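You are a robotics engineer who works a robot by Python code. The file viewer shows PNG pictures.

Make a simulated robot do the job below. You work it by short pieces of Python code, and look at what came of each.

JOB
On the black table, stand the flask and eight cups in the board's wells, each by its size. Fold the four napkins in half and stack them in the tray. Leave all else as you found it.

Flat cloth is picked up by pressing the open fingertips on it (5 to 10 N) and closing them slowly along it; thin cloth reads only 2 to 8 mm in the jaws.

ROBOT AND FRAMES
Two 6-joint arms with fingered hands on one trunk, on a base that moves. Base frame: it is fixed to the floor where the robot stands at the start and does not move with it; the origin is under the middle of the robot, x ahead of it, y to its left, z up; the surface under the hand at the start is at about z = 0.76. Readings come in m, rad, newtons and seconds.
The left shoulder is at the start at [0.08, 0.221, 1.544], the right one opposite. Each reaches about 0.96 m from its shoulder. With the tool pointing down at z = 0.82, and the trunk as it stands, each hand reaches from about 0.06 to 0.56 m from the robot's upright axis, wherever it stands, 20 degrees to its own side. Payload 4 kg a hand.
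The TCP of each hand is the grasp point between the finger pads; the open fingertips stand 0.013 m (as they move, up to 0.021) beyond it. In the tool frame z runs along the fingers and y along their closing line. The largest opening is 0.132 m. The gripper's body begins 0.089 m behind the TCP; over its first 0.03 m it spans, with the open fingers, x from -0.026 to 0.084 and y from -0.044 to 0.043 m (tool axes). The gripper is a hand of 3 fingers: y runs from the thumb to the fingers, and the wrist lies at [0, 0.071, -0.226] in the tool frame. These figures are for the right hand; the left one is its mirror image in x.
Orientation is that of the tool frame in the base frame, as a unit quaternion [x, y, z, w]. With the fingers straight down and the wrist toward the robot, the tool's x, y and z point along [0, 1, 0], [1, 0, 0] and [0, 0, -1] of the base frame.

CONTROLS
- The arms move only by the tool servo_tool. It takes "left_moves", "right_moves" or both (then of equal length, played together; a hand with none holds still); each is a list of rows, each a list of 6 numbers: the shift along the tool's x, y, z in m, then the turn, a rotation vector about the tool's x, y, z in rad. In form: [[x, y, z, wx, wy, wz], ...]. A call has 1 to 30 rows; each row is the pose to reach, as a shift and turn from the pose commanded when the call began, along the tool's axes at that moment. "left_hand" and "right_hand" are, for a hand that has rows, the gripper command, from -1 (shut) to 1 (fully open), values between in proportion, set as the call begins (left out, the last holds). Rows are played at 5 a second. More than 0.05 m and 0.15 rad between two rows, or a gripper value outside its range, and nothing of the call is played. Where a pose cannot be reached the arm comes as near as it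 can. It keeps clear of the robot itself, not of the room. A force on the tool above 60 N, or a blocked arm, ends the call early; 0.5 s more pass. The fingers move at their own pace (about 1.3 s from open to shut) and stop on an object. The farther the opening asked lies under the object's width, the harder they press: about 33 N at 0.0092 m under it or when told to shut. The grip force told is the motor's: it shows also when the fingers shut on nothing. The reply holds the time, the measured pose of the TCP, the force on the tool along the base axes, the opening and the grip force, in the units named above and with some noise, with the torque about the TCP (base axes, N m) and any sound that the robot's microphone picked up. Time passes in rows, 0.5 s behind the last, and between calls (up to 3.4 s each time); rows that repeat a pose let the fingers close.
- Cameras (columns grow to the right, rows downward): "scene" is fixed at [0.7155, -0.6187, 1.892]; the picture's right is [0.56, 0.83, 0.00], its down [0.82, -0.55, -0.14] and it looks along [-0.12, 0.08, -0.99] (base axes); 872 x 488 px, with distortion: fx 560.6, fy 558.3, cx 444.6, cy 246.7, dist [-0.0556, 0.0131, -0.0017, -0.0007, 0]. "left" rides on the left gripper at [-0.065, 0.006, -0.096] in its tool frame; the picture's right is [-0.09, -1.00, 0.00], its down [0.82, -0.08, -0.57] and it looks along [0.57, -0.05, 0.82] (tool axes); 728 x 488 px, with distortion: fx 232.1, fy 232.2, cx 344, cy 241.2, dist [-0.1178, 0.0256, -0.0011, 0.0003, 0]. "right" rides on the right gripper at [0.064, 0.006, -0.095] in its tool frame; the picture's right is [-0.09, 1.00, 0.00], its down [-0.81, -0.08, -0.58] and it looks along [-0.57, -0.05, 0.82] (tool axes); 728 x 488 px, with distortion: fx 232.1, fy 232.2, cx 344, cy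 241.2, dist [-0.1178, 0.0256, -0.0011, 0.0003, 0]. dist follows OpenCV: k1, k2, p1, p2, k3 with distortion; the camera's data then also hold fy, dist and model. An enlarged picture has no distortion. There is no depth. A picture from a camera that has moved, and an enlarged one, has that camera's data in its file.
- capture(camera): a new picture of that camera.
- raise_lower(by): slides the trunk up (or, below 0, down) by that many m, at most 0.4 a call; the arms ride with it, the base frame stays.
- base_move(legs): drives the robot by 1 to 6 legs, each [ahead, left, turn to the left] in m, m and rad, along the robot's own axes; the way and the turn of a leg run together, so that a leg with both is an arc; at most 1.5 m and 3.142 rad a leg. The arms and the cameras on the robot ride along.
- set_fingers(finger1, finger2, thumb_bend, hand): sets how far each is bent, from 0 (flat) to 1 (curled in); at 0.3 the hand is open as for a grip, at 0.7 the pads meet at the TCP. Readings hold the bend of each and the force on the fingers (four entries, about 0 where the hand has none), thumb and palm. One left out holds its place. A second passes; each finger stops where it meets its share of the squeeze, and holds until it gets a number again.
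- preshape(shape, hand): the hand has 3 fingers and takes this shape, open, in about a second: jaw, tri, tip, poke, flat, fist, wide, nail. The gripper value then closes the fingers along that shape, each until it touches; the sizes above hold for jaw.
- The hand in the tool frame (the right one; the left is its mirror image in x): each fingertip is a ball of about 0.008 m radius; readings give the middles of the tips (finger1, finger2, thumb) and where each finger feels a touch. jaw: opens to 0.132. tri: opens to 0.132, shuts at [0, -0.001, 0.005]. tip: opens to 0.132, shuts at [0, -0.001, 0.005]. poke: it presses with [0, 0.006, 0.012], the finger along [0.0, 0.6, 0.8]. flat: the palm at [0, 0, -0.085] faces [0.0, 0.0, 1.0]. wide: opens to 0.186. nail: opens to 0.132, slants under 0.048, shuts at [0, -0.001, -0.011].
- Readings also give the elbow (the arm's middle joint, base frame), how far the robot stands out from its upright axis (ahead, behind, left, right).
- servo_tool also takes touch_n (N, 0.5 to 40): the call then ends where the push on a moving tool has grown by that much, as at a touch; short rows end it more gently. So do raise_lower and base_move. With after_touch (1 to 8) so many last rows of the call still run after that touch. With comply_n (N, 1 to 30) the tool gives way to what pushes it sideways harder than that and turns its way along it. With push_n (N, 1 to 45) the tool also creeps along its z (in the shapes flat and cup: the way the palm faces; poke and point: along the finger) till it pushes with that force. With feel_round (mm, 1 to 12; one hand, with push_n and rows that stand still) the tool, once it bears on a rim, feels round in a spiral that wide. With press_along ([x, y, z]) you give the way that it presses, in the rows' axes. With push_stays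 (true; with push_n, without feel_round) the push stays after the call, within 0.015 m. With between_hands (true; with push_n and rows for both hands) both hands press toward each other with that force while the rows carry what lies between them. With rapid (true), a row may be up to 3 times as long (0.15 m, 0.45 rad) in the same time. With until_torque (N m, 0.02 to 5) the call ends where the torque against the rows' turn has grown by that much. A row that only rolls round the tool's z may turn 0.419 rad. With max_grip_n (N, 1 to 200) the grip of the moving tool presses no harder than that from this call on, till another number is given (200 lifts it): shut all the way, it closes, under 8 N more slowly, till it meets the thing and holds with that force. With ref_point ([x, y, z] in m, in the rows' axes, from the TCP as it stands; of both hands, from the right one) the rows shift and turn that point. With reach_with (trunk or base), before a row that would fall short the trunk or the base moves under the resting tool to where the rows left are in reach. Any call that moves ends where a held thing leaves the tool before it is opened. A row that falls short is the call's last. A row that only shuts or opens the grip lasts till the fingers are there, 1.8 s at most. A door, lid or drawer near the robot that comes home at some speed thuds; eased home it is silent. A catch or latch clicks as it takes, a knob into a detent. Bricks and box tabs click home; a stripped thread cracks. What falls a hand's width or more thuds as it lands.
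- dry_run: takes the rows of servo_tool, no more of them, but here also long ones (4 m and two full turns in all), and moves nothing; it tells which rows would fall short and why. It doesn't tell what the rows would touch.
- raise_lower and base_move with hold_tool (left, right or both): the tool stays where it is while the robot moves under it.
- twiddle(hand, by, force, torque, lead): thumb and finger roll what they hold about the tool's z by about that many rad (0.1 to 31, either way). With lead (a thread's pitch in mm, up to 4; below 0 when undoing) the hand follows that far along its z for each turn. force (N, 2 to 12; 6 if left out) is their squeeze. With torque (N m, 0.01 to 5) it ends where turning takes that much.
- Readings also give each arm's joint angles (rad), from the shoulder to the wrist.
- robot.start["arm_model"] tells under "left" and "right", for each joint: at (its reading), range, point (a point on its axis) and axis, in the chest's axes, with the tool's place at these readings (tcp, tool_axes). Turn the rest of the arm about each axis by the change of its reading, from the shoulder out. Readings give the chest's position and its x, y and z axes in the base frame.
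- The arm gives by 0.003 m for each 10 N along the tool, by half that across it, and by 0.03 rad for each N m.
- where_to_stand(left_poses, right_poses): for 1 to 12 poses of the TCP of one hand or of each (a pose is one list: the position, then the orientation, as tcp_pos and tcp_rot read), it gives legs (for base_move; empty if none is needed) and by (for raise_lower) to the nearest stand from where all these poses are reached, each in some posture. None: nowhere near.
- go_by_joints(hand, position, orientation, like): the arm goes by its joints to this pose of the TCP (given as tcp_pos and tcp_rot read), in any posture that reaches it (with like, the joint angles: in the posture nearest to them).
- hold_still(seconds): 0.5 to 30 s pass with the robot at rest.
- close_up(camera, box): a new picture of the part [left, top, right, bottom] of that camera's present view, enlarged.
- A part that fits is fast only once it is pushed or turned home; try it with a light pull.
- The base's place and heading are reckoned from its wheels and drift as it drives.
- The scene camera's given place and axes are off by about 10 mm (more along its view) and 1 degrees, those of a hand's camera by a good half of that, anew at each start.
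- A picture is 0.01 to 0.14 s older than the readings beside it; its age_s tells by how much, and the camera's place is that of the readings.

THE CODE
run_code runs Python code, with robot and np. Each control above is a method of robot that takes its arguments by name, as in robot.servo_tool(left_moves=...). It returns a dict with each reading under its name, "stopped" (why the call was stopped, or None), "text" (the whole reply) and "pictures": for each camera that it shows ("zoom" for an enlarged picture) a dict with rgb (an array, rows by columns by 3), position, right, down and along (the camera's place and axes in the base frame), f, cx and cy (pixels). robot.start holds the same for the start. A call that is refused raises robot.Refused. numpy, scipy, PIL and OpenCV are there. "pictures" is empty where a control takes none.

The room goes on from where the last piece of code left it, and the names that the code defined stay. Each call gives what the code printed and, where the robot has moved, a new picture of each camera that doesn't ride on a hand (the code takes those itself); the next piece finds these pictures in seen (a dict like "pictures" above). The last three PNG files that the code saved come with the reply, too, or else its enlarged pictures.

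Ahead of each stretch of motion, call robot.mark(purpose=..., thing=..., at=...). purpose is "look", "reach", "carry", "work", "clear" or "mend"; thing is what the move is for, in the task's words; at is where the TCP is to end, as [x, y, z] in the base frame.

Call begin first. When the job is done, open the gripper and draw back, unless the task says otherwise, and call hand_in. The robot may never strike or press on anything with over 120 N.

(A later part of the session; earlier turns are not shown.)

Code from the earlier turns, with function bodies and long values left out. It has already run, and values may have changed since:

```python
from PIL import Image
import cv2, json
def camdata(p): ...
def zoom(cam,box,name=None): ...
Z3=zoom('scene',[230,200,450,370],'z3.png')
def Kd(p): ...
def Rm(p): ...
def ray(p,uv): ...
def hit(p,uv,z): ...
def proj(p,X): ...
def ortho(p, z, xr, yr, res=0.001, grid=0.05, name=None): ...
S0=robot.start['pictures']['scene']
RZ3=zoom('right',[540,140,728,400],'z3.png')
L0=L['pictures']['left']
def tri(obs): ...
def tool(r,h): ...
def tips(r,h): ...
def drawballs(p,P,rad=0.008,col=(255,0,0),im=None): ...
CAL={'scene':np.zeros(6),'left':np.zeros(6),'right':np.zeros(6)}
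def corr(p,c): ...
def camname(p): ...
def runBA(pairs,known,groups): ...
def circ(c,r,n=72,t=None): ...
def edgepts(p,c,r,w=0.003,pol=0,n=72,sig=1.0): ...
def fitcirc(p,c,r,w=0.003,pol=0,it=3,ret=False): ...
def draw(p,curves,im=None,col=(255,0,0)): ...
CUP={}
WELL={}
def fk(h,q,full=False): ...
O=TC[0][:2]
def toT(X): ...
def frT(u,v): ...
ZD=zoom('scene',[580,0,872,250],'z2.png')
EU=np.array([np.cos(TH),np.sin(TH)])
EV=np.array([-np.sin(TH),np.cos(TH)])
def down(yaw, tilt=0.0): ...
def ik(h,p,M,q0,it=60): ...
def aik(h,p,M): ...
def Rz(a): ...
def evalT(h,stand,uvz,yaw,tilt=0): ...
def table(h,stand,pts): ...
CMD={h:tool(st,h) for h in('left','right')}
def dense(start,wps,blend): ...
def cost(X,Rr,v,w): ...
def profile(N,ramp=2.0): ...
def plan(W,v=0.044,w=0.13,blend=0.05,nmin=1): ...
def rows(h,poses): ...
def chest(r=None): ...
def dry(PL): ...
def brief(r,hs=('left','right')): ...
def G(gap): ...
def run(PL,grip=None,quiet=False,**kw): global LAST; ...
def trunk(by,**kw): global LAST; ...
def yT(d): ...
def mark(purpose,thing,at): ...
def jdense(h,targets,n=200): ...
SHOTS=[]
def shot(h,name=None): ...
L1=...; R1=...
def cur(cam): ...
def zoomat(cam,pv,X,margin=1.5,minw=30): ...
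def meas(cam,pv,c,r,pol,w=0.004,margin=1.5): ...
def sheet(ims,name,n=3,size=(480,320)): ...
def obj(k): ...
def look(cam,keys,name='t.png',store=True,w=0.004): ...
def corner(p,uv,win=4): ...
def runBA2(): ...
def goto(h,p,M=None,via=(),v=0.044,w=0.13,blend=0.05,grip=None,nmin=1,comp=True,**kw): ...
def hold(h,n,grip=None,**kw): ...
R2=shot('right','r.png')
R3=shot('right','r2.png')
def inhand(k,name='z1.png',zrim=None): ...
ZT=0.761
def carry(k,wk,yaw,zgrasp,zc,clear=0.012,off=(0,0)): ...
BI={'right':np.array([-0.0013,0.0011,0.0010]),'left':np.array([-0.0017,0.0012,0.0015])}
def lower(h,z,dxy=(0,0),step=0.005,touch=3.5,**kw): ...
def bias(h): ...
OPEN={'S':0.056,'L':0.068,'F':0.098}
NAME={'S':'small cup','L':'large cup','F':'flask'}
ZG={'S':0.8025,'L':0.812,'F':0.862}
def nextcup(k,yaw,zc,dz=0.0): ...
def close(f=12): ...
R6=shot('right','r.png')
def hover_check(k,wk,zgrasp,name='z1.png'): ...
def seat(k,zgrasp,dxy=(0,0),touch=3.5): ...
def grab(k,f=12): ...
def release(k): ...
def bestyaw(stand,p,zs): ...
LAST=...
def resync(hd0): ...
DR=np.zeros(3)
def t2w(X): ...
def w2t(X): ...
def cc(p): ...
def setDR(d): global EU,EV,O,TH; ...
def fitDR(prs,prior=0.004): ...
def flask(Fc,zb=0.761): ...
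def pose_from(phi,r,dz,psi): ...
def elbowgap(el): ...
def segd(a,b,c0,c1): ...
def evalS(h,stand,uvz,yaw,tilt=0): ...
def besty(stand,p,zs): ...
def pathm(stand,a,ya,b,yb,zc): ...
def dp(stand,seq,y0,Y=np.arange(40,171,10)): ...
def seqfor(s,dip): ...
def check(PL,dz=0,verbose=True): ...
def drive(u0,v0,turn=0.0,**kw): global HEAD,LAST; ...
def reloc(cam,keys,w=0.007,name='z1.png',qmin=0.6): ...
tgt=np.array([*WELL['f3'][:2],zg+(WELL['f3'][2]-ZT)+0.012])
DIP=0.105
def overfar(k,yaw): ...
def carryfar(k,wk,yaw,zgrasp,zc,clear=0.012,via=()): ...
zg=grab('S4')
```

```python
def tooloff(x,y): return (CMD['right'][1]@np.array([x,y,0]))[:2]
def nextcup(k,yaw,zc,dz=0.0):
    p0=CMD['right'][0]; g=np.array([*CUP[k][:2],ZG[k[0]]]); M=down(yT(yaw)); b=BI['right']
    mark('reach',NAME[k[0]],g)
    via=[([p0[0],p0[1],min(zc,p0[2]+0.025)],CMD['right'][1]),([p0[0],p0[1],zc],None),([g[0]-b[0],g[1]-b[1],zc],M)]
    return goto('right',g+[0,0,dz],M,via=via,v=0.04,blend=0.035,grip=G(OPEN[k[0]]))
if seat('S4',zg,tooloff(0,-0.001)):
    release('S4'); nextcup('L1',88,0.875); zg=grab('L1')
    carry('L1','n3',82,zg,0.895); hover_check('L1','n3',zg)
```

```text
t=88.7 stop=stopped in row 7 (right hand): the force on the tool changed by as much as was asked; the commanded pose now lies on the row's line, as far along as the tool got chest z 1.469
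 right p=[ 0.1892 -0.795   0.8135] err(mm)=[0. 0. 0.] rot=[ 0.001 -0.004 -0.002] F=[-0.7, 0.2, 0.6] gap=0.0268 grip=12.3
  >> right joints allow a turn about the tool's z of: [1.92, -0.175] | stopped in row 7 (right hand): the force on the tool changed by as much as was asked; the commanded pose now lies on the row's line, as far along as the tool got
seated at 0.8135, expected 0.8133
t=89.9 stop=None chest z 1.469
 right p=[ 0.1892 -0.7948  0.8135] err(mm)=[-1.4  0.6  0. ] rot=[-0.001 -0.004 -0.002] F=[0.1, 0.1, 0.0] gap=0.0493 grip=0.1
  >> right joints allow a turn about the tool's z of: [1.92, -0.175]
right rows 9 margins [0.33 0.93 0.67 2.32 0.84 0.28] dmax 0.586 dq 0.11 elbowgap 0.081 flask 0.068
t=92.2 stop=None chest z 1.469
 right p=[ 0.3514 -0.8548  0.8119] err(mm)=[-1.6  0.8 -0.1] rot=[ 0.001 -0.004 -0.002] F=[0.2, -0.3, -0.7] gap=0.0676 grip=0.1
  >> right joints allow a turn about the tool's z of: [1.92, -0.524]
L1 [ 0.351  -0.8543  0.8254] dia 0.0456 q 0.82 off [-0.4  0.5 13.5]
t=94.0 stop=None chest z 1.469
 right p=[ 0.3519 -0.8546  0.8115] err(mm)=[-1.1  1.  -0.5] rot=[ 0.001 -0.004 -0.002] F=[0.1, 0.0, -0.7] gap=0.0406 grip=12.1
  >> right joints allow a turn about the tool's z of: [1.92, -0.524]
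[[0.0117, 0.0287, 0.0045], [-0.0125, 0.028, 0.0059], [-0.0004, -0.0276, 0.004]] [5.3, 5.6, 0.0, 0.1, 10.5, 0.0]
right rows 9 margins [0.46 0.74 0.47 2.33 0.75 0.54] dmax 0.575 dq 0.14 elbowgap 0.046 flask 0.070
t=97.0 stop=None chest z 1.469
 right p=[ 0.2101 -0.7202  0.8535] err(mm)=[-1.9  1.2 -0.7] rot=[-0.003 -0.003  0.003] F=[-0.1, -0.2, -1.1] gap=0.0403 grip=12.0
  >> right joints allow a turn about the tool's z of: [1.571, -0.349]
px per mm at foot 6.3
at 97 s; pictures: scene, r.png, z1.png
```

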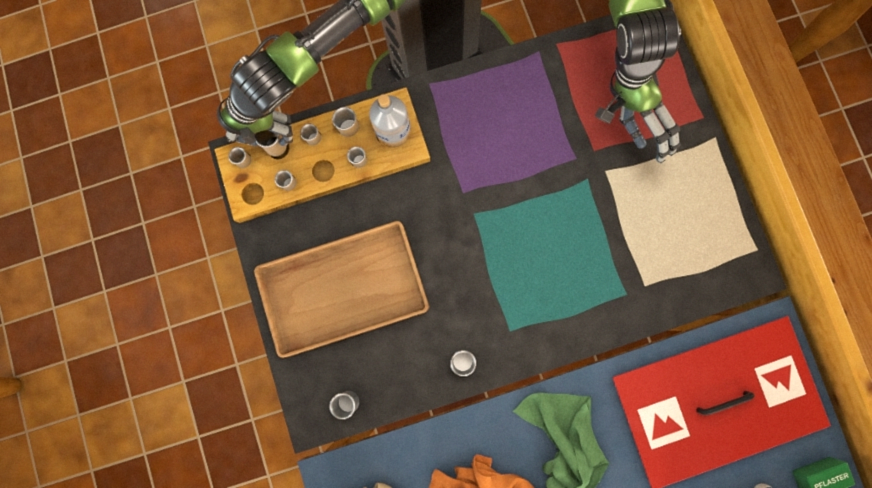

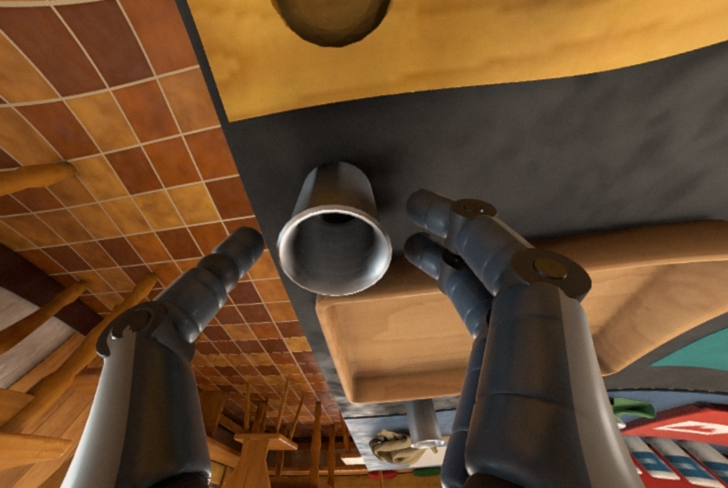

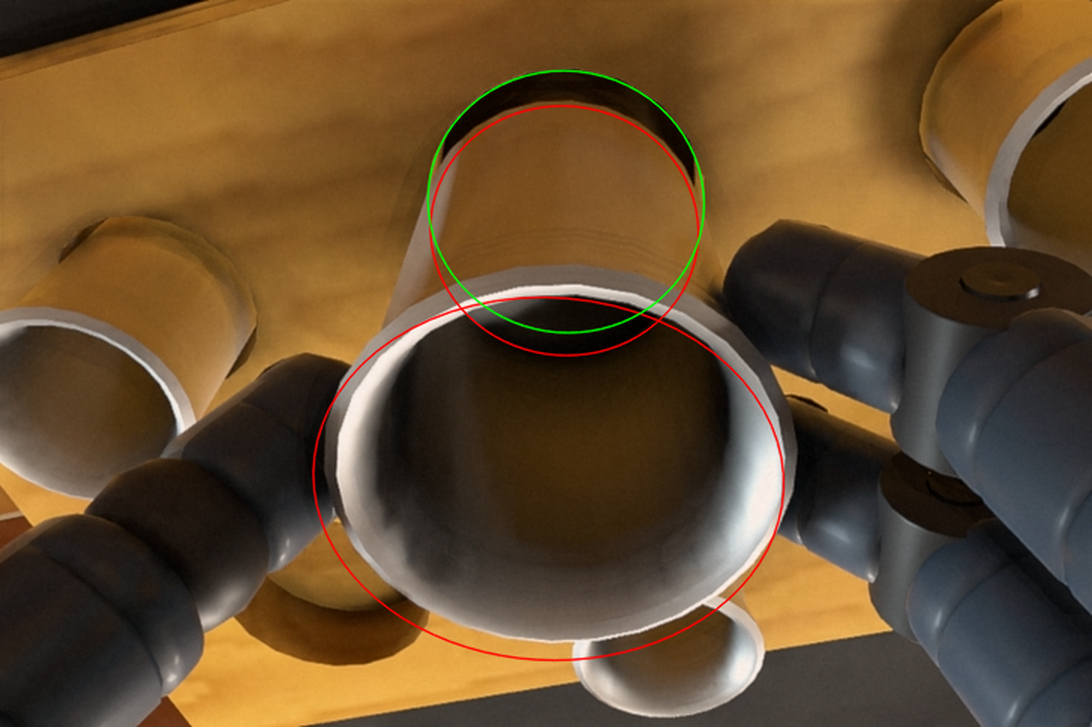

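```python
OPEN['L']=0.060
if seat('L1',zg,tooloff(-0.001,-0.0003)):
    release('L1'); DIP=0.095
    p0,M0=CMD['right']
    overfar('L4',135)
    m=look('right',['L4'],None,store=False,w=0.003); d=tool(LAST,'right')[0]-m['L4']['c']; print(d)
    if np.linalg.norm(d[:2])<0.002:
        trunk(-DIP); zg=grab('L4')
        carryfar('L4','f4',95,zg,0.885); hover_check('L4','f4',zg)
```

```text
t=99.2 stop=stopped in row 7 (right hand): the force on the tool changed by as much as was asked; the commanded pose now lies on the row's line, as far along as the tool got chest z 1.469
 right p=[ 0.2119 -0.7214  0.823 ] err(mm)=[0. 0. 0.] rot=[-0.001 -0.004  0.003] F=[-0.2, 0.0, -1.0] gap=0.0405 grip=12.3
  >> right joints allow a turn about the tool's z of: [1.571, -0.349] | stopped in row 7 (right hand): the force on the tool changed by as much as was asked; the commanded pose now lies on the row's line, as far along as the tool got
seated at 0.8230, expected 0.8227
t=100.3 stop=None chest z 1.469
 right p=[ 0.2118 -0.7211  0.8226] err(mm)=[-1.   1.  -0.4] rot=[-0.003 -0.003  0.003] F=[0.4, 0.3, -0.3] gap=0.0592 grip=0.1
  >> right joints allow a turn about the tool's z of: [1.571, -0.349]
right rows 16 margins [0.45 0.74 0.5  2.42 0.8  0.43] dmax 0.709 dq 0.23 elbowgap 0.041 flask 0.073
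t=104.6 stop=None chest z 1.469
 right p=[ 0.7222 -0.8831  0.9072] err(mm)=[-1.2  1.2  0.2] rot=[ 0.005 -0.003  0.   ] F=[0.4, 0.8, 1.1] gap=0.0596 grip=0.0
  >> right joints allow a turn about the tool's z of: [0.524, -0.175]
L4 [ 0.7221 -0.8838  0.8239] d(mm) [ 0.  -0.3] dia 0.0478 q 0.76
[0.0001 0.0007 0.0833]
t=106.4 stop=None chest z 1.374
 left p=[ 0.653  -0.1487  0.8314] err(mm)=[-2.7  1.   2.4] rot=[-0.001  0.002 -0.   ] F=[-0.6, -0.6, -0.4] gap=0.0498 grip=0.2
 right p=[ 0.7214 -0.883   0.8127] err(mm)=[-2.   1.3  1.1] rot=[ 0.005 -0.003  0.   ] F=[0.7, 0.9, 0.9] gap=0.0596 grip=0.0
L4 [ 0.7208 -0.8845  0.8254] dia 0.0468 q 0.82 off [-0.6 -1.5 12.7]
t=108.0 stop=None chest z 1.374
 right p=[ 0.7216 -0.8833  0.8121] err(mm)=[-1.8  1.   0.5] rot=[ 0.005 -0.003  0.   ] F=[-0.1, 0.7, 0.7] gap=0.0405 grip=11.8
  >> right joints allow a turn about the tool's z of: [0.524, -0.175]
[[0.012, 0.0277, 0.0053], [-0.0125, 0.0263, 0.0054], [0.0, -0.0305, 0.0029]] [5.0, 5.0, 0.0, 0.0, 9.6, 0.0]
t=109.8 stop=None chest z 1.469
 left p=[ 0.6542 -0.149   0.9256] err(mm)=[-1.5  0.7  1.5] rot=[-0.001  0.002 -0.   ] F=[-0.8, -0.7, -0.8] gap=0.0498 grip=0.0
 right p=[ 0.7223 -0.8833  0.9069] err(mm)=[-1.1  1.   0.2] rot=[ 0.005 -0.003  0.   ] F=[0.9, 0.5, -0.5] gap=0.0404 grip=11.9
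right rows 14 margins [0.52 0.99 0.69 2.5  0.87 0.35] dmax 0.696 dq 0.21 elbowgap 0.090 flask 0.076
t=113.2 stop=None chest z 1.469
 right p=[ 0.2618 -0.8141  0.8553] err(mm)=[-2.1  1.3  0.5] rot=[-0.002 -0.002 -0.001] F=[-0.1, 0.2, -0.8] gap=0.0402 grip=12.1
  >> right joints allow a turn about the tool's z of: [1.571, -0.175]
px per mm at foot 6.3
at 113 s; pictures: scene, r.png, z1.png
```

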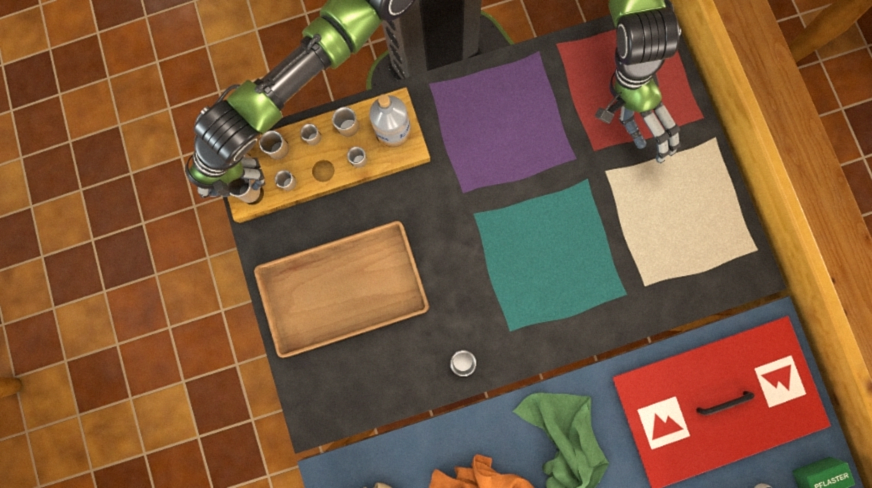

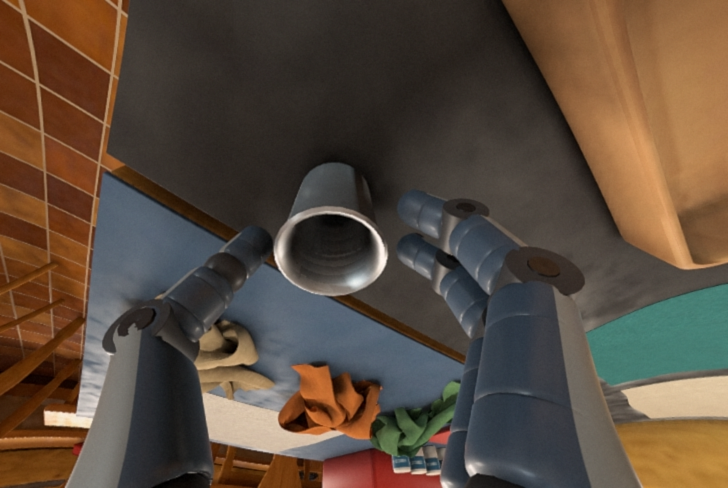

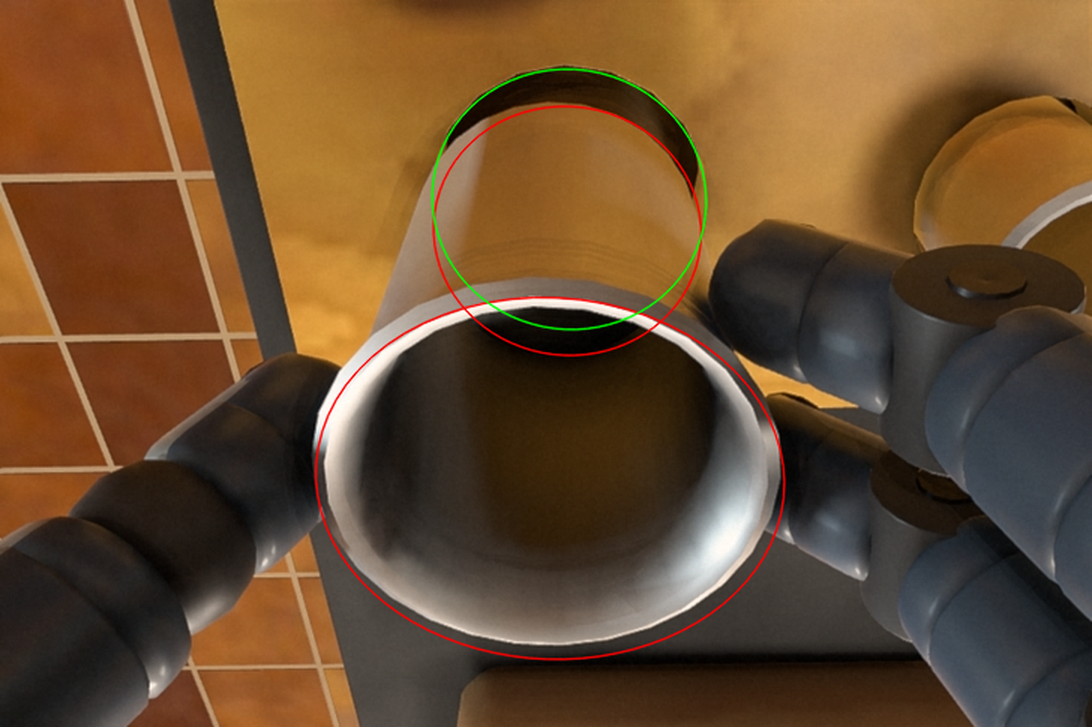

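```python
if seat('L4',zg,tooloff(-0.0008,0.0011)):
    release('L4'); nextcup('L3',148,0.878); zg=grab('L3')
    carry('L3','f2',55,zg,0.885); hover_check('L3','f2',zg)
```

```text
t=115.4 stop=stopped in row 7 (right hand): the force on the tool changed by as much as was asked; the commanded pose now lies on the row's line, as far along as the tool got chest z 1.469
 right p=[ 0.2637 -0.814   0.824 ] err(mm)=[0. 0. 0.] rot=[ 0.     0.    -0.001] F=[0.4, 0.4, -0.1] gap=0.0397 grip=12.0
  >> right joints allow a turn about the tool's z of: [1.92, -0.175] | stopped in row 7 (right hand): the force on the tool changed by as much as was asked; the commanded pose now lies on the row's line, as far along as the tool got
seated at 0.8240, expected 0.8233
t=116.6 stop=None chest z 1.469
 right p=[ 0.2629 -0.8135  0.8233] err(mm)=[-2.   1.  -0.7] rot=[ 0.     0.    -0.001] F=[0.1, -0.5, 0.1] gap=0.0598 grip=0.1
  >> right joints allow a turn about the tool's z of: [1.92, -0.175]
right rows 18 margins [0.52 0.98 0.59 2.31 0.87 0.31] dmax 0.706 dq 0.21 elbowgap 0.085 flask 0.065
t=120.8 stop=None chest z 1.469
 right p=[ 0.7828 -0.649   0.8129] err(mm)=[-1.6  1.7  0.9] rot=[ 0.003 -0.003  0.   ] F=[0.3, 0.3, 0.8] gap=0.0601 grip=0.1
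  >> right joints allow a turn about the tool's z of: [0.524, -0.349]
L3 [ 0.7823 -0.6508  0.8254] dia 0.0468 q 0.72 off [-0.5 -1.8 12.5]
t=122.4 stop=None chest z 1.469
 right p=[ 0.7827 -0.6488  0.8122] err(mm)=[-1.7  1.9  0.2] rot=[ 0.003 -0.003  0.   ] F=[0.1, 0.8, 0.4] gap=0.0398 grip=12.3
  >> right joints allow a turn about the tool's z of: [0.524, -0.349]
[[0.0128, 0.0277, 0.0048], [-0.012, 0.0272, 0.0048], [0.0002, -0.0276, 0.0022]] [5.0, 5.7, 0.0, 0.0, 10.9, 0.0]
right rows 16 margins [0.97 0.8  0.53 2.16 0.33 0.73] dmax 0.697 dq 0.18 elbowgap 0.017 flask 0.062
t=126.1 stop=None chest z 1.469
 right p=[ 0.3043 -0.6683  0.8552] err(mm)=[-1.7  1.2  0.3] rot=[-0.002 -0.004 -0.004] F=[0.1, -1.1, -2.1] gap=0.0393 grip=12.1
  >> right joints allow a turn about the tool's z of: [0.698, -0.175]
px per mm at foot 6.3
at 126 s; pictures: scene, r.png, z1.png
```

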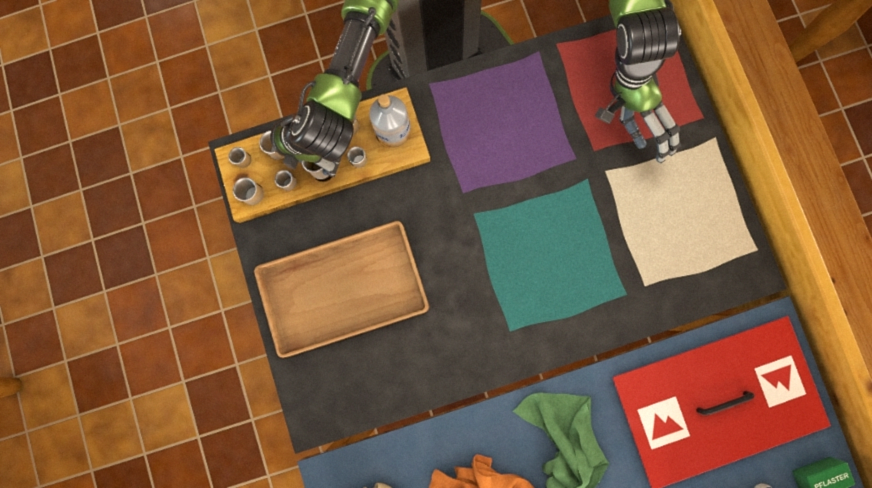

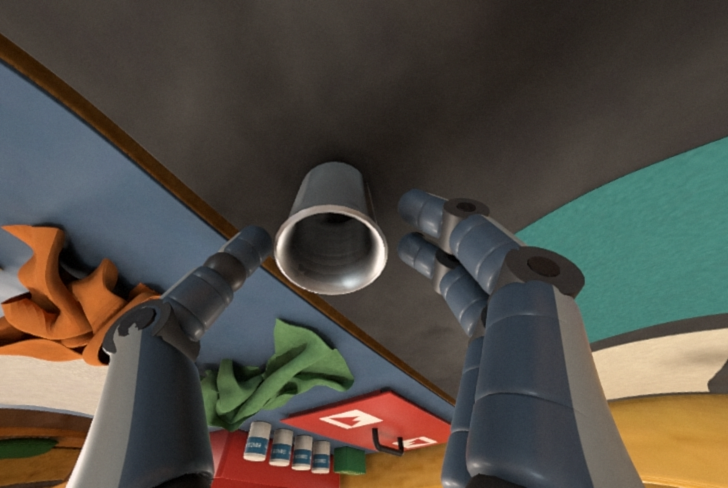

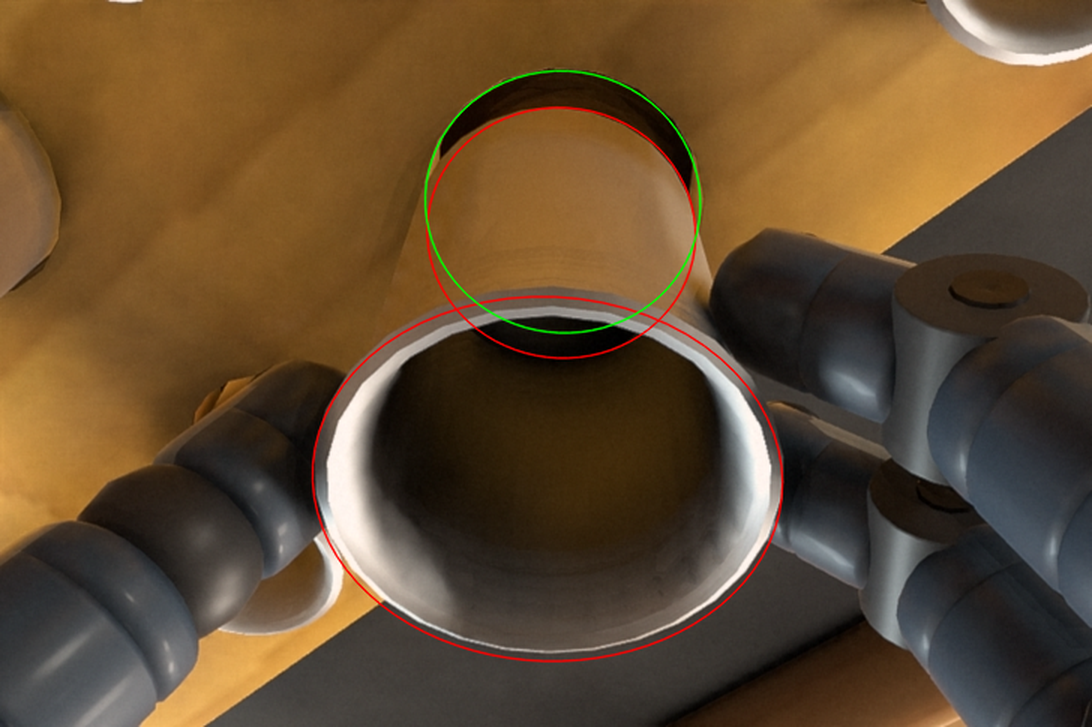

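```python
if seat('L3',zg,tooloff(-0.0003,0.0005)): release('L3')
def orthoT(p,z,ur,vr,res=0.001,grid=0.05,name=None):
    us=np.arange(ur[1],ur[0],-res); vs=np.arange(vr[1],vr[0],-res); V,U=np.meshgrid(vs,us)
    XY=O+U.ravel()[:,None]*EU+V.ravel()[:,None]*EV
    uv=proj(p,np.c_[XY,np.full(len(XY),z)]).astype(np.float32)
    im=np.ascontiguousarray(cv2.remap(p['rgb'],uv[:,0].reshape(U.shape),uv[:,1].reshape(U.shape),cv2.INTER_CUBIC))
    if grid:
        ov=im.copy()
        for x in np.arange(np.ceil(ur[0]/grid)*grid,ur[1],grid): r=int(round((ur[1]-x)/res)); cv2.line(ov,(0,r),(im.shape[1],r),(0,255,255),1)
        for y in np.arange(np.ceil(vr[0]/grid)*grid,vr[1],grid): c=int(round((vr[1]-y)/res)); cv2.line(ov,(c,0),(c,im.shape[0]),(0,255,255),1)
        im=cv2.addWeighted(ov,0.25,im,0.75,0)
        for x in np.arange(np.ceil(ur[0]/grid)*grid,ur[1],grid): r=int(round((ur[1]-x)/res)); cv2.putText(im,'%.2f'%x,(2,r-2),0,0.4,(255,255,255),1)
        for y in np.arange(np.ceil(vr[0]/grid)*grid,vr[1],grid): c=int(round((vr[1]-y)/res)); cv2.putText(im,'%.2f'%y,(c+2,12),0,0.4,(255,255,255),1)
    if name: Image.fromarray(im).save(name)
    return im
Sa=SHOTS[0]  # placeholder
S1p=robot.capture(camera='scene')['pictures']['scene']
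orthoT(cc(S0),0.7625,(-0.03,0.70),(-0.03,1.13),res=0.0008,name='o.png')
NC={'purple':[(430,84),(539.5,51),(576,158.5),(463,192.5)],'red':[(557,44),(664,13),(703.5,118),(594.5,150.5)],'teal':[(475,213),(588,179.5),(626.5,294),(510,330.5)],'cream':[(605.5,171),(716,137.5),(757.5,250),(645,285.5)]}
for k,v in NC.items(): print(k,toT(hit(cc(S0),v,0.7625)).round(4).tolist())
```

```text
t=128.3 stop=stopped in row 7 (right hand): the force on the tool changed by as much as was asked; the commanded pose now lies on the row's line, as far along as the tool got chest z 1.469
 right p=[ 0.3055 -0.668   0.8237] err(mm)=[0. 0. 0.] rot=[-0.004 -0.003 -0.003] F=[-0.1, 0.0, -0.9] gap=0.0394 grip=12.3
  >> right joints allow a turn about the tool's z of: [0.698, -0.175] | stopped in row 7 (right hand): the force on the tool changed by as much as was asked; the commanded pose now lies on the row's line, as far along as the tool got
seated at 0.8237, expected 0.8234
t=129.6 stop=None chest z 1.469
 right p=[ 0.3054 -0.6678  0.8239] err(mm)=[-1.2  1.6  0.2] rot=[-0.004 -0.003 -0.003] F=[0.5, 0.2, -0.3] gap=0.0598 grip=0.1
  >> right joints allow a turn about the tool's z of: [0.698, -0.175]
purple [[0.0304, 0.4898], [0.0326, 0.7376], [0.2839, 0.7294], [0.2796, 0.4819]]
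red [[0.029, 0.7791], [0.0325, 1.0281], [0.2843, 1.0189], [0.2797, 0.7723]]
teal [[0.3286, 0.4918], [0.3343, 0.7376], [0.5832, 0.7303], [0.5791, 0.4825]]
cream [[0.3286, 0.7787], [0.3328, 1.0281], [0.5838, 1.0202], [0.5789, 0.7722]]
at 130 s; pictures: scene, o.png
```

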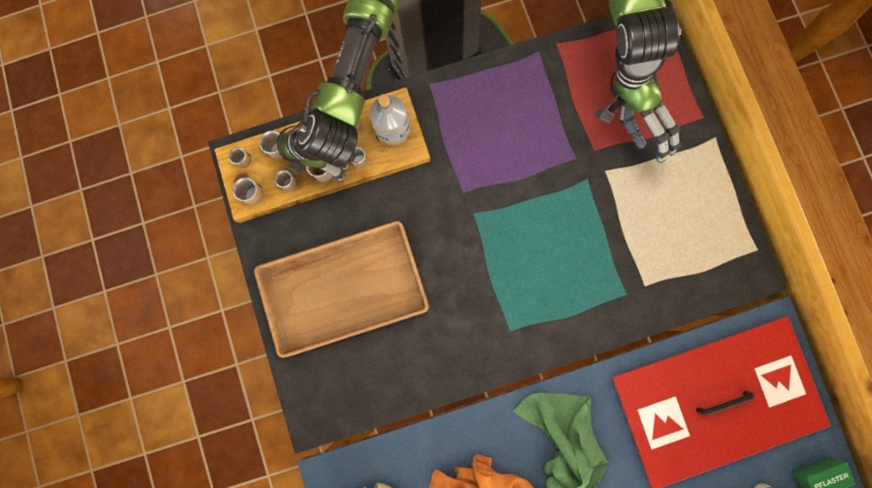

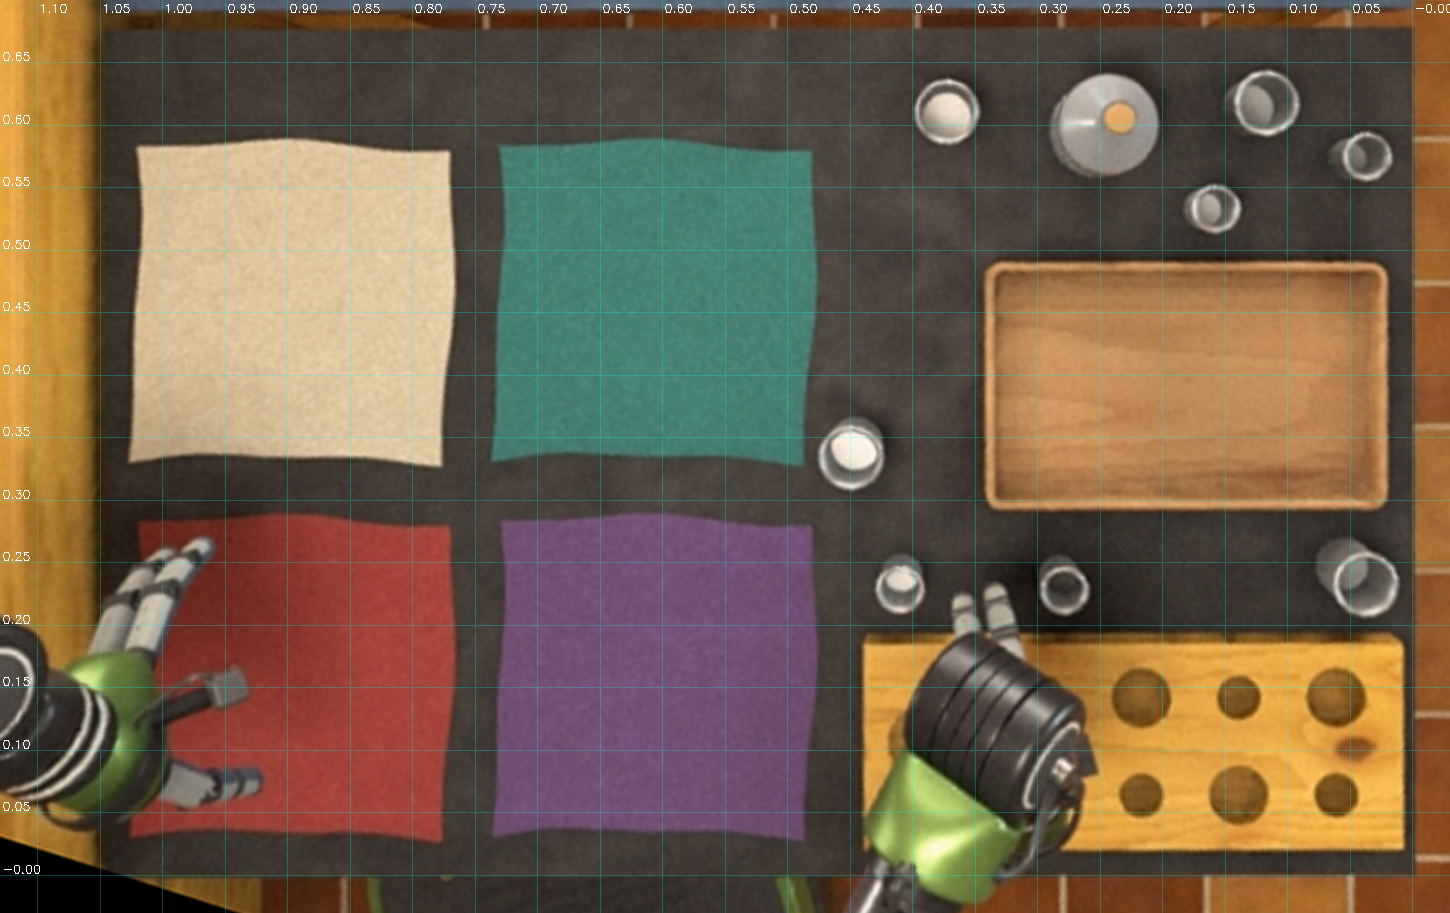

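```python
def cc0(p):  # picture taken before any drive
    q=corr(p,CAL[camname(p)]); q['position']=t2w(q['position'])
    for k in('right','down','along'): q[k]=Rz(DR[2])@q[k]
    return q
def rrect(c,hu,hv,z,r=0.015):
    P_=[]
    for (su,sv,a0) in ((1,1,0),(-1,1,90),(-1,-1,180),(1,-1,270)):
        for a in np.radians(np.linspace(a0,a0+90,6)): P_.append((c[0]+su*(hu-r)+r*np.cos(a),c[1]+sv*(hv-r)+r*np.sin(a)))
    P_=np.array(P_); P_=np.vstack([P_[i]+(P_[(i+1)%len(P_)]-P_[i])*t for i in range(len(P_)) for t in np.linspace(0,1,6)[:-1]])
    return np.c_[O+P_[:,:1]*EU+P_[:,1:]*EV,np.full(len(P_),z)]
TC_=(0.395,0.187)
def tray(zr=0.787,zf=0.768): return [rrect(TC_,0.096,0.156,zr),rrect(TC_,0.087,0.147,zf,0.006)]
a=draw(cc(Z3),tray()); b=draw(cc0(R1),tray())[170:340,0:320]; c=draw(cc0(RZ3),tray()); d=draw(cc0(R6),tray())[240:440,0:440]
Image.fromarray(a).save('z1.png'); Image.fromarray(np.vstack([cv2.resize(b,(1280,680),interpolation=cv2.INTER_CUBIC),cv2.resize(d,(1280,582),interpolation=cv2.INTER_CUBIC)])).save('z2.png'); Image.fromarray(c).save('z3.png')
# knuckles
for P_,nm,uvs in ((R3,'gap .029',[(165,310,0.011),(506,261,0.023),(427,209,0.023)]),(R2,'gap .058',[(140,320,0.011),(540,268,0.023),(463,208,0.023)])):
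    tp,tM=tool(P_['r'],'right'); p=corr(P_,CAL['right']); o=tM.T@(p['position']-tp)
    for u_,v_,x in uvs:
        dd=tM.T@ray(p,(u_,v_))[0]; print(nm,(o+dd*(x-o[0])/dd[0]).round(4))
```

```text
gap .029 [ 0.011  -0.0503 -0.0452]
gap .029 [ 0.023   0.0453 -0.0472]
gap .029 [ 0.023   0.0343 -0.0189]
gap .058 [ 0.011  -0.057  -0.0489]
gap .058 [ 0.023   0.0517 -0.0508]
gap .058 [ 0.023   0.0461 -0.0202]
at 130 s; pictures: z1.png, z2.png, z3.png
```

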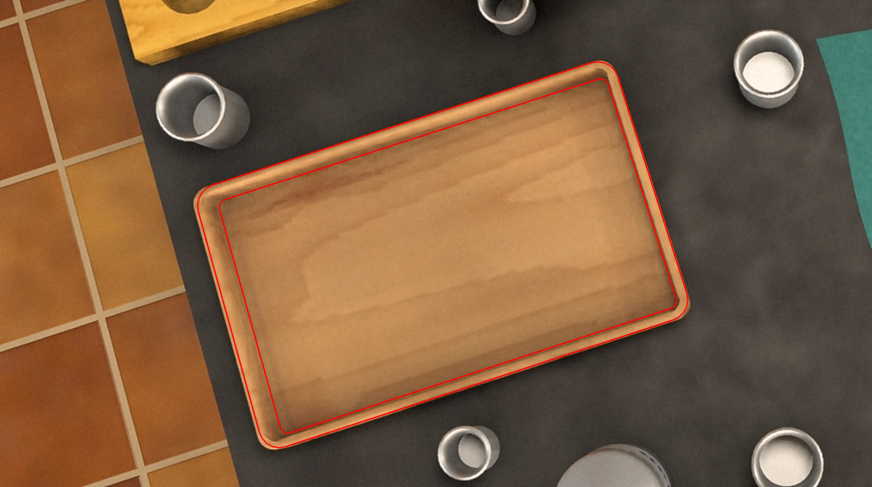

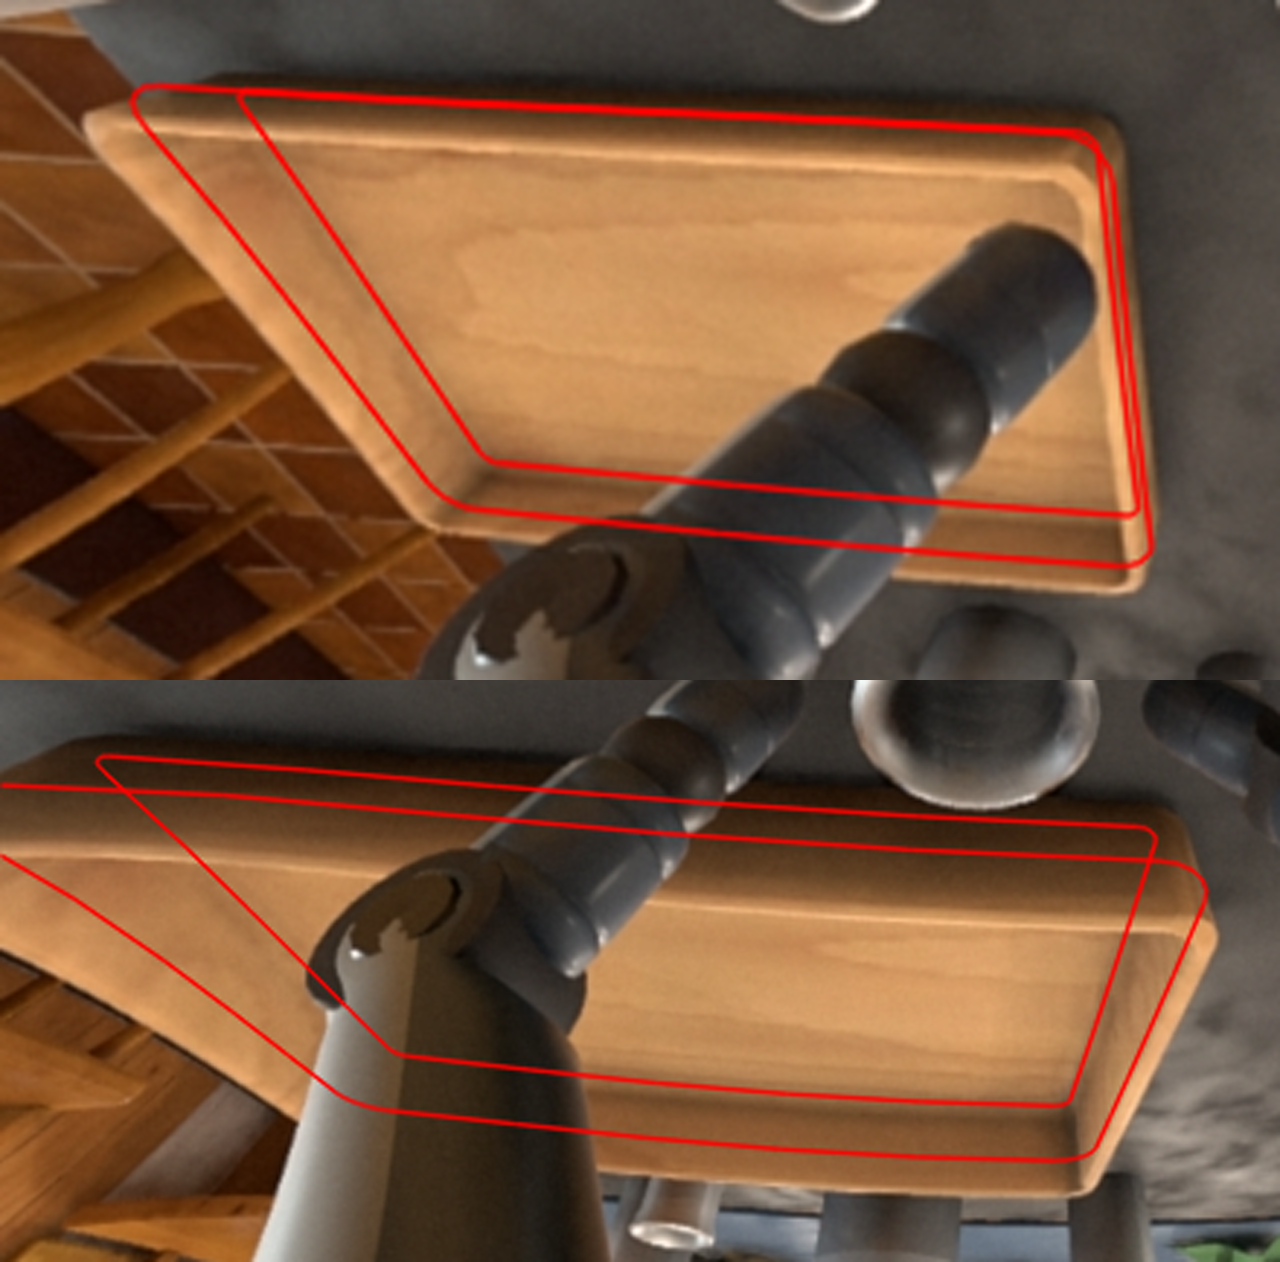

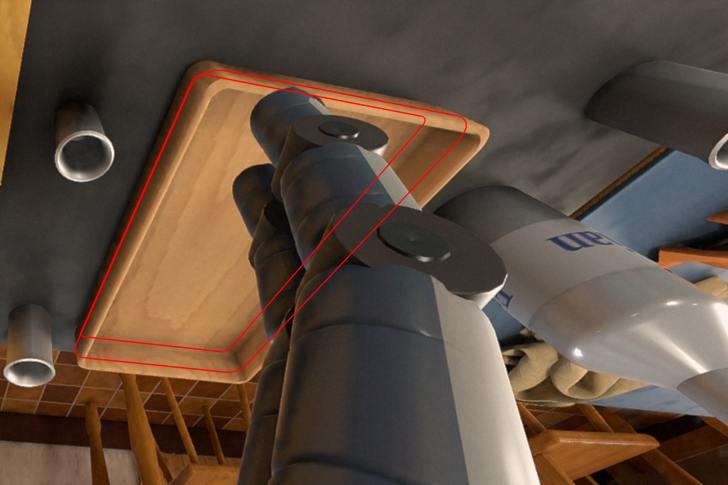

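```python
for z in (0.80,0.82,0.84,0.86,0.88):
    print(z,'L0',toT(hit(cc0(L0),[(150,262),(300,300)],z)).round(3).tolist(),'L1',toT(hit(cc0(L1),[(290,151),(395,253),(560,412)],z)).round(3).tolist(),'scene in/out',toT(hit(cc(ZD),[(652,400),(676,400)],z)).round(3).tolist())
d=draw(cc0(R6),tray(0.80,0.768))[240:440,0:440]; Image.fromarray(cv2.resize(d,(1280,582),interpolation=cv2.INTER_CUBIC)).save('z2.png')
Image.fromarray(draw(cc(Z3),tray(0.80,0.768))).save('z1.png')
NP={'purple':(0.158,0.608),'red':(0.158,0.898),'teal':(0.458,0.609),'cream':(0.458,0.898)}
HS=0.099
def both(stand,u,v,z,tilt=0):
    return min(evalS('left',stand,[u,v+HS,z],0,tilt),evalS('right',stand,[u,v-HS,z],0,tilt))
def bestH(s3,f,Hs=np.arange(1.36,1.585,0.01)):
    m=[f((*s3,H)) for H in Hs]; i=int(np.argmax(m)); return float(round(m[i],3)),float(round(Hs[i],2))
TIL=np.radians(28)
ftray=lambda s:min(both(s,0.465,0.187,0.90,TIL),both(s,0.42,0.187,0.82,TIL),both(s,0.365,0.187,0.80,TIL))
for hd in (0,6,12,16):
  for u0 in (-0.10,-0.07,-0.04):
    for v0 in (0.40,0.45,0.50,0.68):
        s3=(u0,v0,np.radians(hd))
        res={k:bestH(s3,lambda s:both(s,*NP[k],0.775)) for k in NP}; res['tray']=bestH(s3,ftray)
        print(hd,u0,v0,{k:v for k,v in res.items() if v[0]>0})
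```

```text
0.8 L0 [[0.502, 1.132], [0.224, 1.124]] L1 [[0.555, 1.164], [0.215, 1.153], [-0.073, 1.135]] scene in/out [[0.513, 1.085], [0.521, 1.109]]
0.82 L0 [[0.486, 1.108], [0.228, 1.1]] L1 [[0.523, 1.145], [0.209, 1.134], [-0.058, 1.117]] scene in/out [[0.514, 1.073], [0.521, 1.096]]
0.84 L0 [[0.471, 1.083], [0.231, 1.076]] L1 [[0.491, 1.125], [0.202, 1.115], [-0.044, 1.099]] scene in/out [[0.514, 1.06], [0.522, 1.083]]
0.86 L0 [[0.455, 1.059], [0.234, 1.053]] L1 [[0.459, 1.105], [0.195, 1.096], [-0.029, 1.082]] scene in/out [[0.514, 1.047], [0.522, 1.07]]
0.88 L0 [[0.439, 1.035], [0.237, 1.029]] L1 [[0.427, 1.085], [0.189, 1.077], [-0.014, 1.064]] scene in/out [[0.515, 1.034], [0.522, 1.056]]
0 -0.1 0.4 {'purple': (0.2, 1.56), 'tray': (0.172, 1.51)}
0 -0.1 0.45 {'purple': (0.243, 1.58), 'tray': (0.103, 1.48)}
0 -0.1 0.5 {'purple': (0.26, 1.58), 'red': (0.02, 1.43), 'tray': (0.044, 1.45)}
0 -0.1 0.68 {'purple': (0.268, 1.58), 'red': (0.193, 1.55)}
0 -0.07 0.4 {'purple': (0.235, 1.56), 'tray': (0.208, 1.53)}
0 -0.07 0.45 {'purple': (0.274, 1.58), 'tray': (0.137, 1.5)}
0 -0.07 0.5 {'purple': (0.271, 1.58), 'red': (0.054, 1.43), 'tray': (0.075, 1.47)}
0 -0.07 0.68 {'purple': (0.279, 1.58), 'red': (0.242, 1.56), 'teal': (0.031, 1.45)}
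0 -0.04 0.4 {'purple': (0.29, 1.57), 'tray': (0.238, 1.55)}
0 -0.04 0.45 {'purple': (0.293, 1.58), 'red': (0.044, 1.39), 'tray': (0.178, 1.52)}
0 -0.04 0.5 {'purple': (0.288, 1.58), 'red': (0.116, 1.44), 'teal': (0.021, 1.47), 'tray': (0.113, 1.49)}
0 -0.04 0.68 {'purple': (0.299, 1.58), 'red': (0.269, 1.56), 'teal': (0.045, 1.47)}
6 -0.1 0.4 {'purple': (0.232, 1.57), 'tray': (0.115, 1.5)}
6 -0.1 0.45 {'purple': (0.259, 1.58), 'tray': (0.053, 1.47)}
6 -0.1 0.5 {'purple': (0.258, 1.58), 'red': (0.035, 1.45), 'teal': (0.056, 1.42)}
6 -0.1 0.68 {'purple': (0.272, 1.58), 'red': (0.213, 1.56)}
6 -0.07 0.4 {'purple': (0.25, 1.57), 'tray': (0.15, 1.52)}
6 -0.07 0.45 {'purple': (0.264, 1.58), 'red': (0.004, 1.4), 'teal': (0.018, 1.44), 'tray': (0.095, 1.49)}
6 -0.07 0.5 {'purple': (0.263, 1.58), 'red': (0.074, 1.45), 'teal': (0.1, 1.45), 'tray': (0.008, 1.45)}
6 -0.07 0.68 {'purple': (0.289, 1.58), 'red': (0.256, 1.57)}
6 -0.04 0.4 {'purple': (0.299, 1.58), 'tray': (0.188, 1.53)}
6 -0.04 0.45 {'purple': (0.276, 1.58), 'red': (0.057, 1.41), 'teal': (0.057, 1.46), 'tray': (0.123, 1.51)}
6 -0.04 0.5 {'purple': (0.275, 1.58), 'red': (0.119, 1.46), 'teal': (0.112, 1.48), 'tray': (0.05, 1.47)}
6 -0.04 0.68 {'purple': (0.313, 1.58), 'red': (0.273, 1.57)}
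12 -0.1 0.4 {'purple': (0.261, 1.58), 'teal': (0.047, 1.38), 'tray': (0.06, 1.48)}
12 -0.1 0.45 {'purple': (0.261, 1.58), 'red': (0.005, 1.42)}
12 -0.1 0.5 {'purple': (0.262, 1.58), 'red': (0.063, 1.46)}
12 -0.1 0.68 {'purple': (0.28, 1.58), 'red': (0.245, 1.57), 'cream': (0.039, 1.38)}
12 -0.07 0.4 {'purple': (0.276, 1.58), 'teal': (0.065, 1.42), 'tray': (0.106, 1.5)}
12 -0.07 0.45 {'purple': (0.258, 1.58), 'red': (0.031, 1.42), 'teal': (0.045, 1.43), 'tray': (0.036, 1.47)}
12 -0.07 0.5 {'purple': (0.259, 1.58), 'red': (0.105, 1.47), 'teal': (0.003, 1.43)}
12 -0.07 0.68 {'purple': (0.301, 1.58), 'red': (0.281, 1.58), 'cream': (0.057, 1.42)}
12 -0.04 0.4 {'purple': (0.283, 1.58), 'teal': (0.106, 1.45), 'tray': (0.159, 1.52)}
12 -0.04 0.45 {'purple': (0.264, 1.58), 'red': (0.079, 1.43), 'teal': (0.093, 1.45), 'tray': (0.086, 1.49)}
12 -0.04 0.5 {'purple': (0.265, 1.58), 'red': (0.128, 1.47), 'teal': (0.063, 1.46), 'tray': (0.006, 1.46)}
12 -0.04 0.68 {'purple': (0.276, 1.58), 'red': (0.289, 1.58), 'cream': (0.085, 1.45)}
16 -0.1 0.4 {'purple': (0.282, 1.58), 'tray': (0.028, 1.47)}
16 -0.1 0.45 {'purple': (0.266, 1.58), 'red': (0.037, 1.43)}
16 -0.1 0.5 {'purple': (0.268, 1.58), 'red': (0.086, 1.47)}
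16 -0.1 0.68 {'purple': (0.255, 1.57), 'red': (0.287, 1.58)}
16 -0.07 0.4 {'purple': (0.275, 1.58), 'teal': (0.022, 1.4), 'tray': (0.076, 1.49)}
16 -0.07 0.45 {'purple': (0.258, 1.58), 'red': (0.054, 1.44), 'tray': (0.007, 1.46)}
16 -0.07 0.5 {'purple': (0.26, 1.58), 'red': (0.123, 1.48)}
16 -0.07 0.68 {'purple': (0.229, 1.58), 'red': (0.28, 1.58), 'cream': (0.04, 1.4)}
16 -0.04 0.4 {'purple': (0.277, 1.58), 'red': (0.022, 1.39), 'teal': (0.08, 1.43), 'tray': (0.131, 1.51)}
16 -0.04 0.45 {'purple': (0.26, 1.58), 'red': (0.09, 1.44), 'teal': (0.033, 1.45), 'tray': (0.059, 1.48)}
16 -0.04 0.5 {'purple': (0.261, 1.58), 'red': (0.14, 1.48)}
16 -0.04 0.68 {'purple': (0.099, 1.58), 'red': (0.283, 1.58), 'cream': (0.092, 1.43)}
at 130 s; pictures: z2.png, z1.png
```

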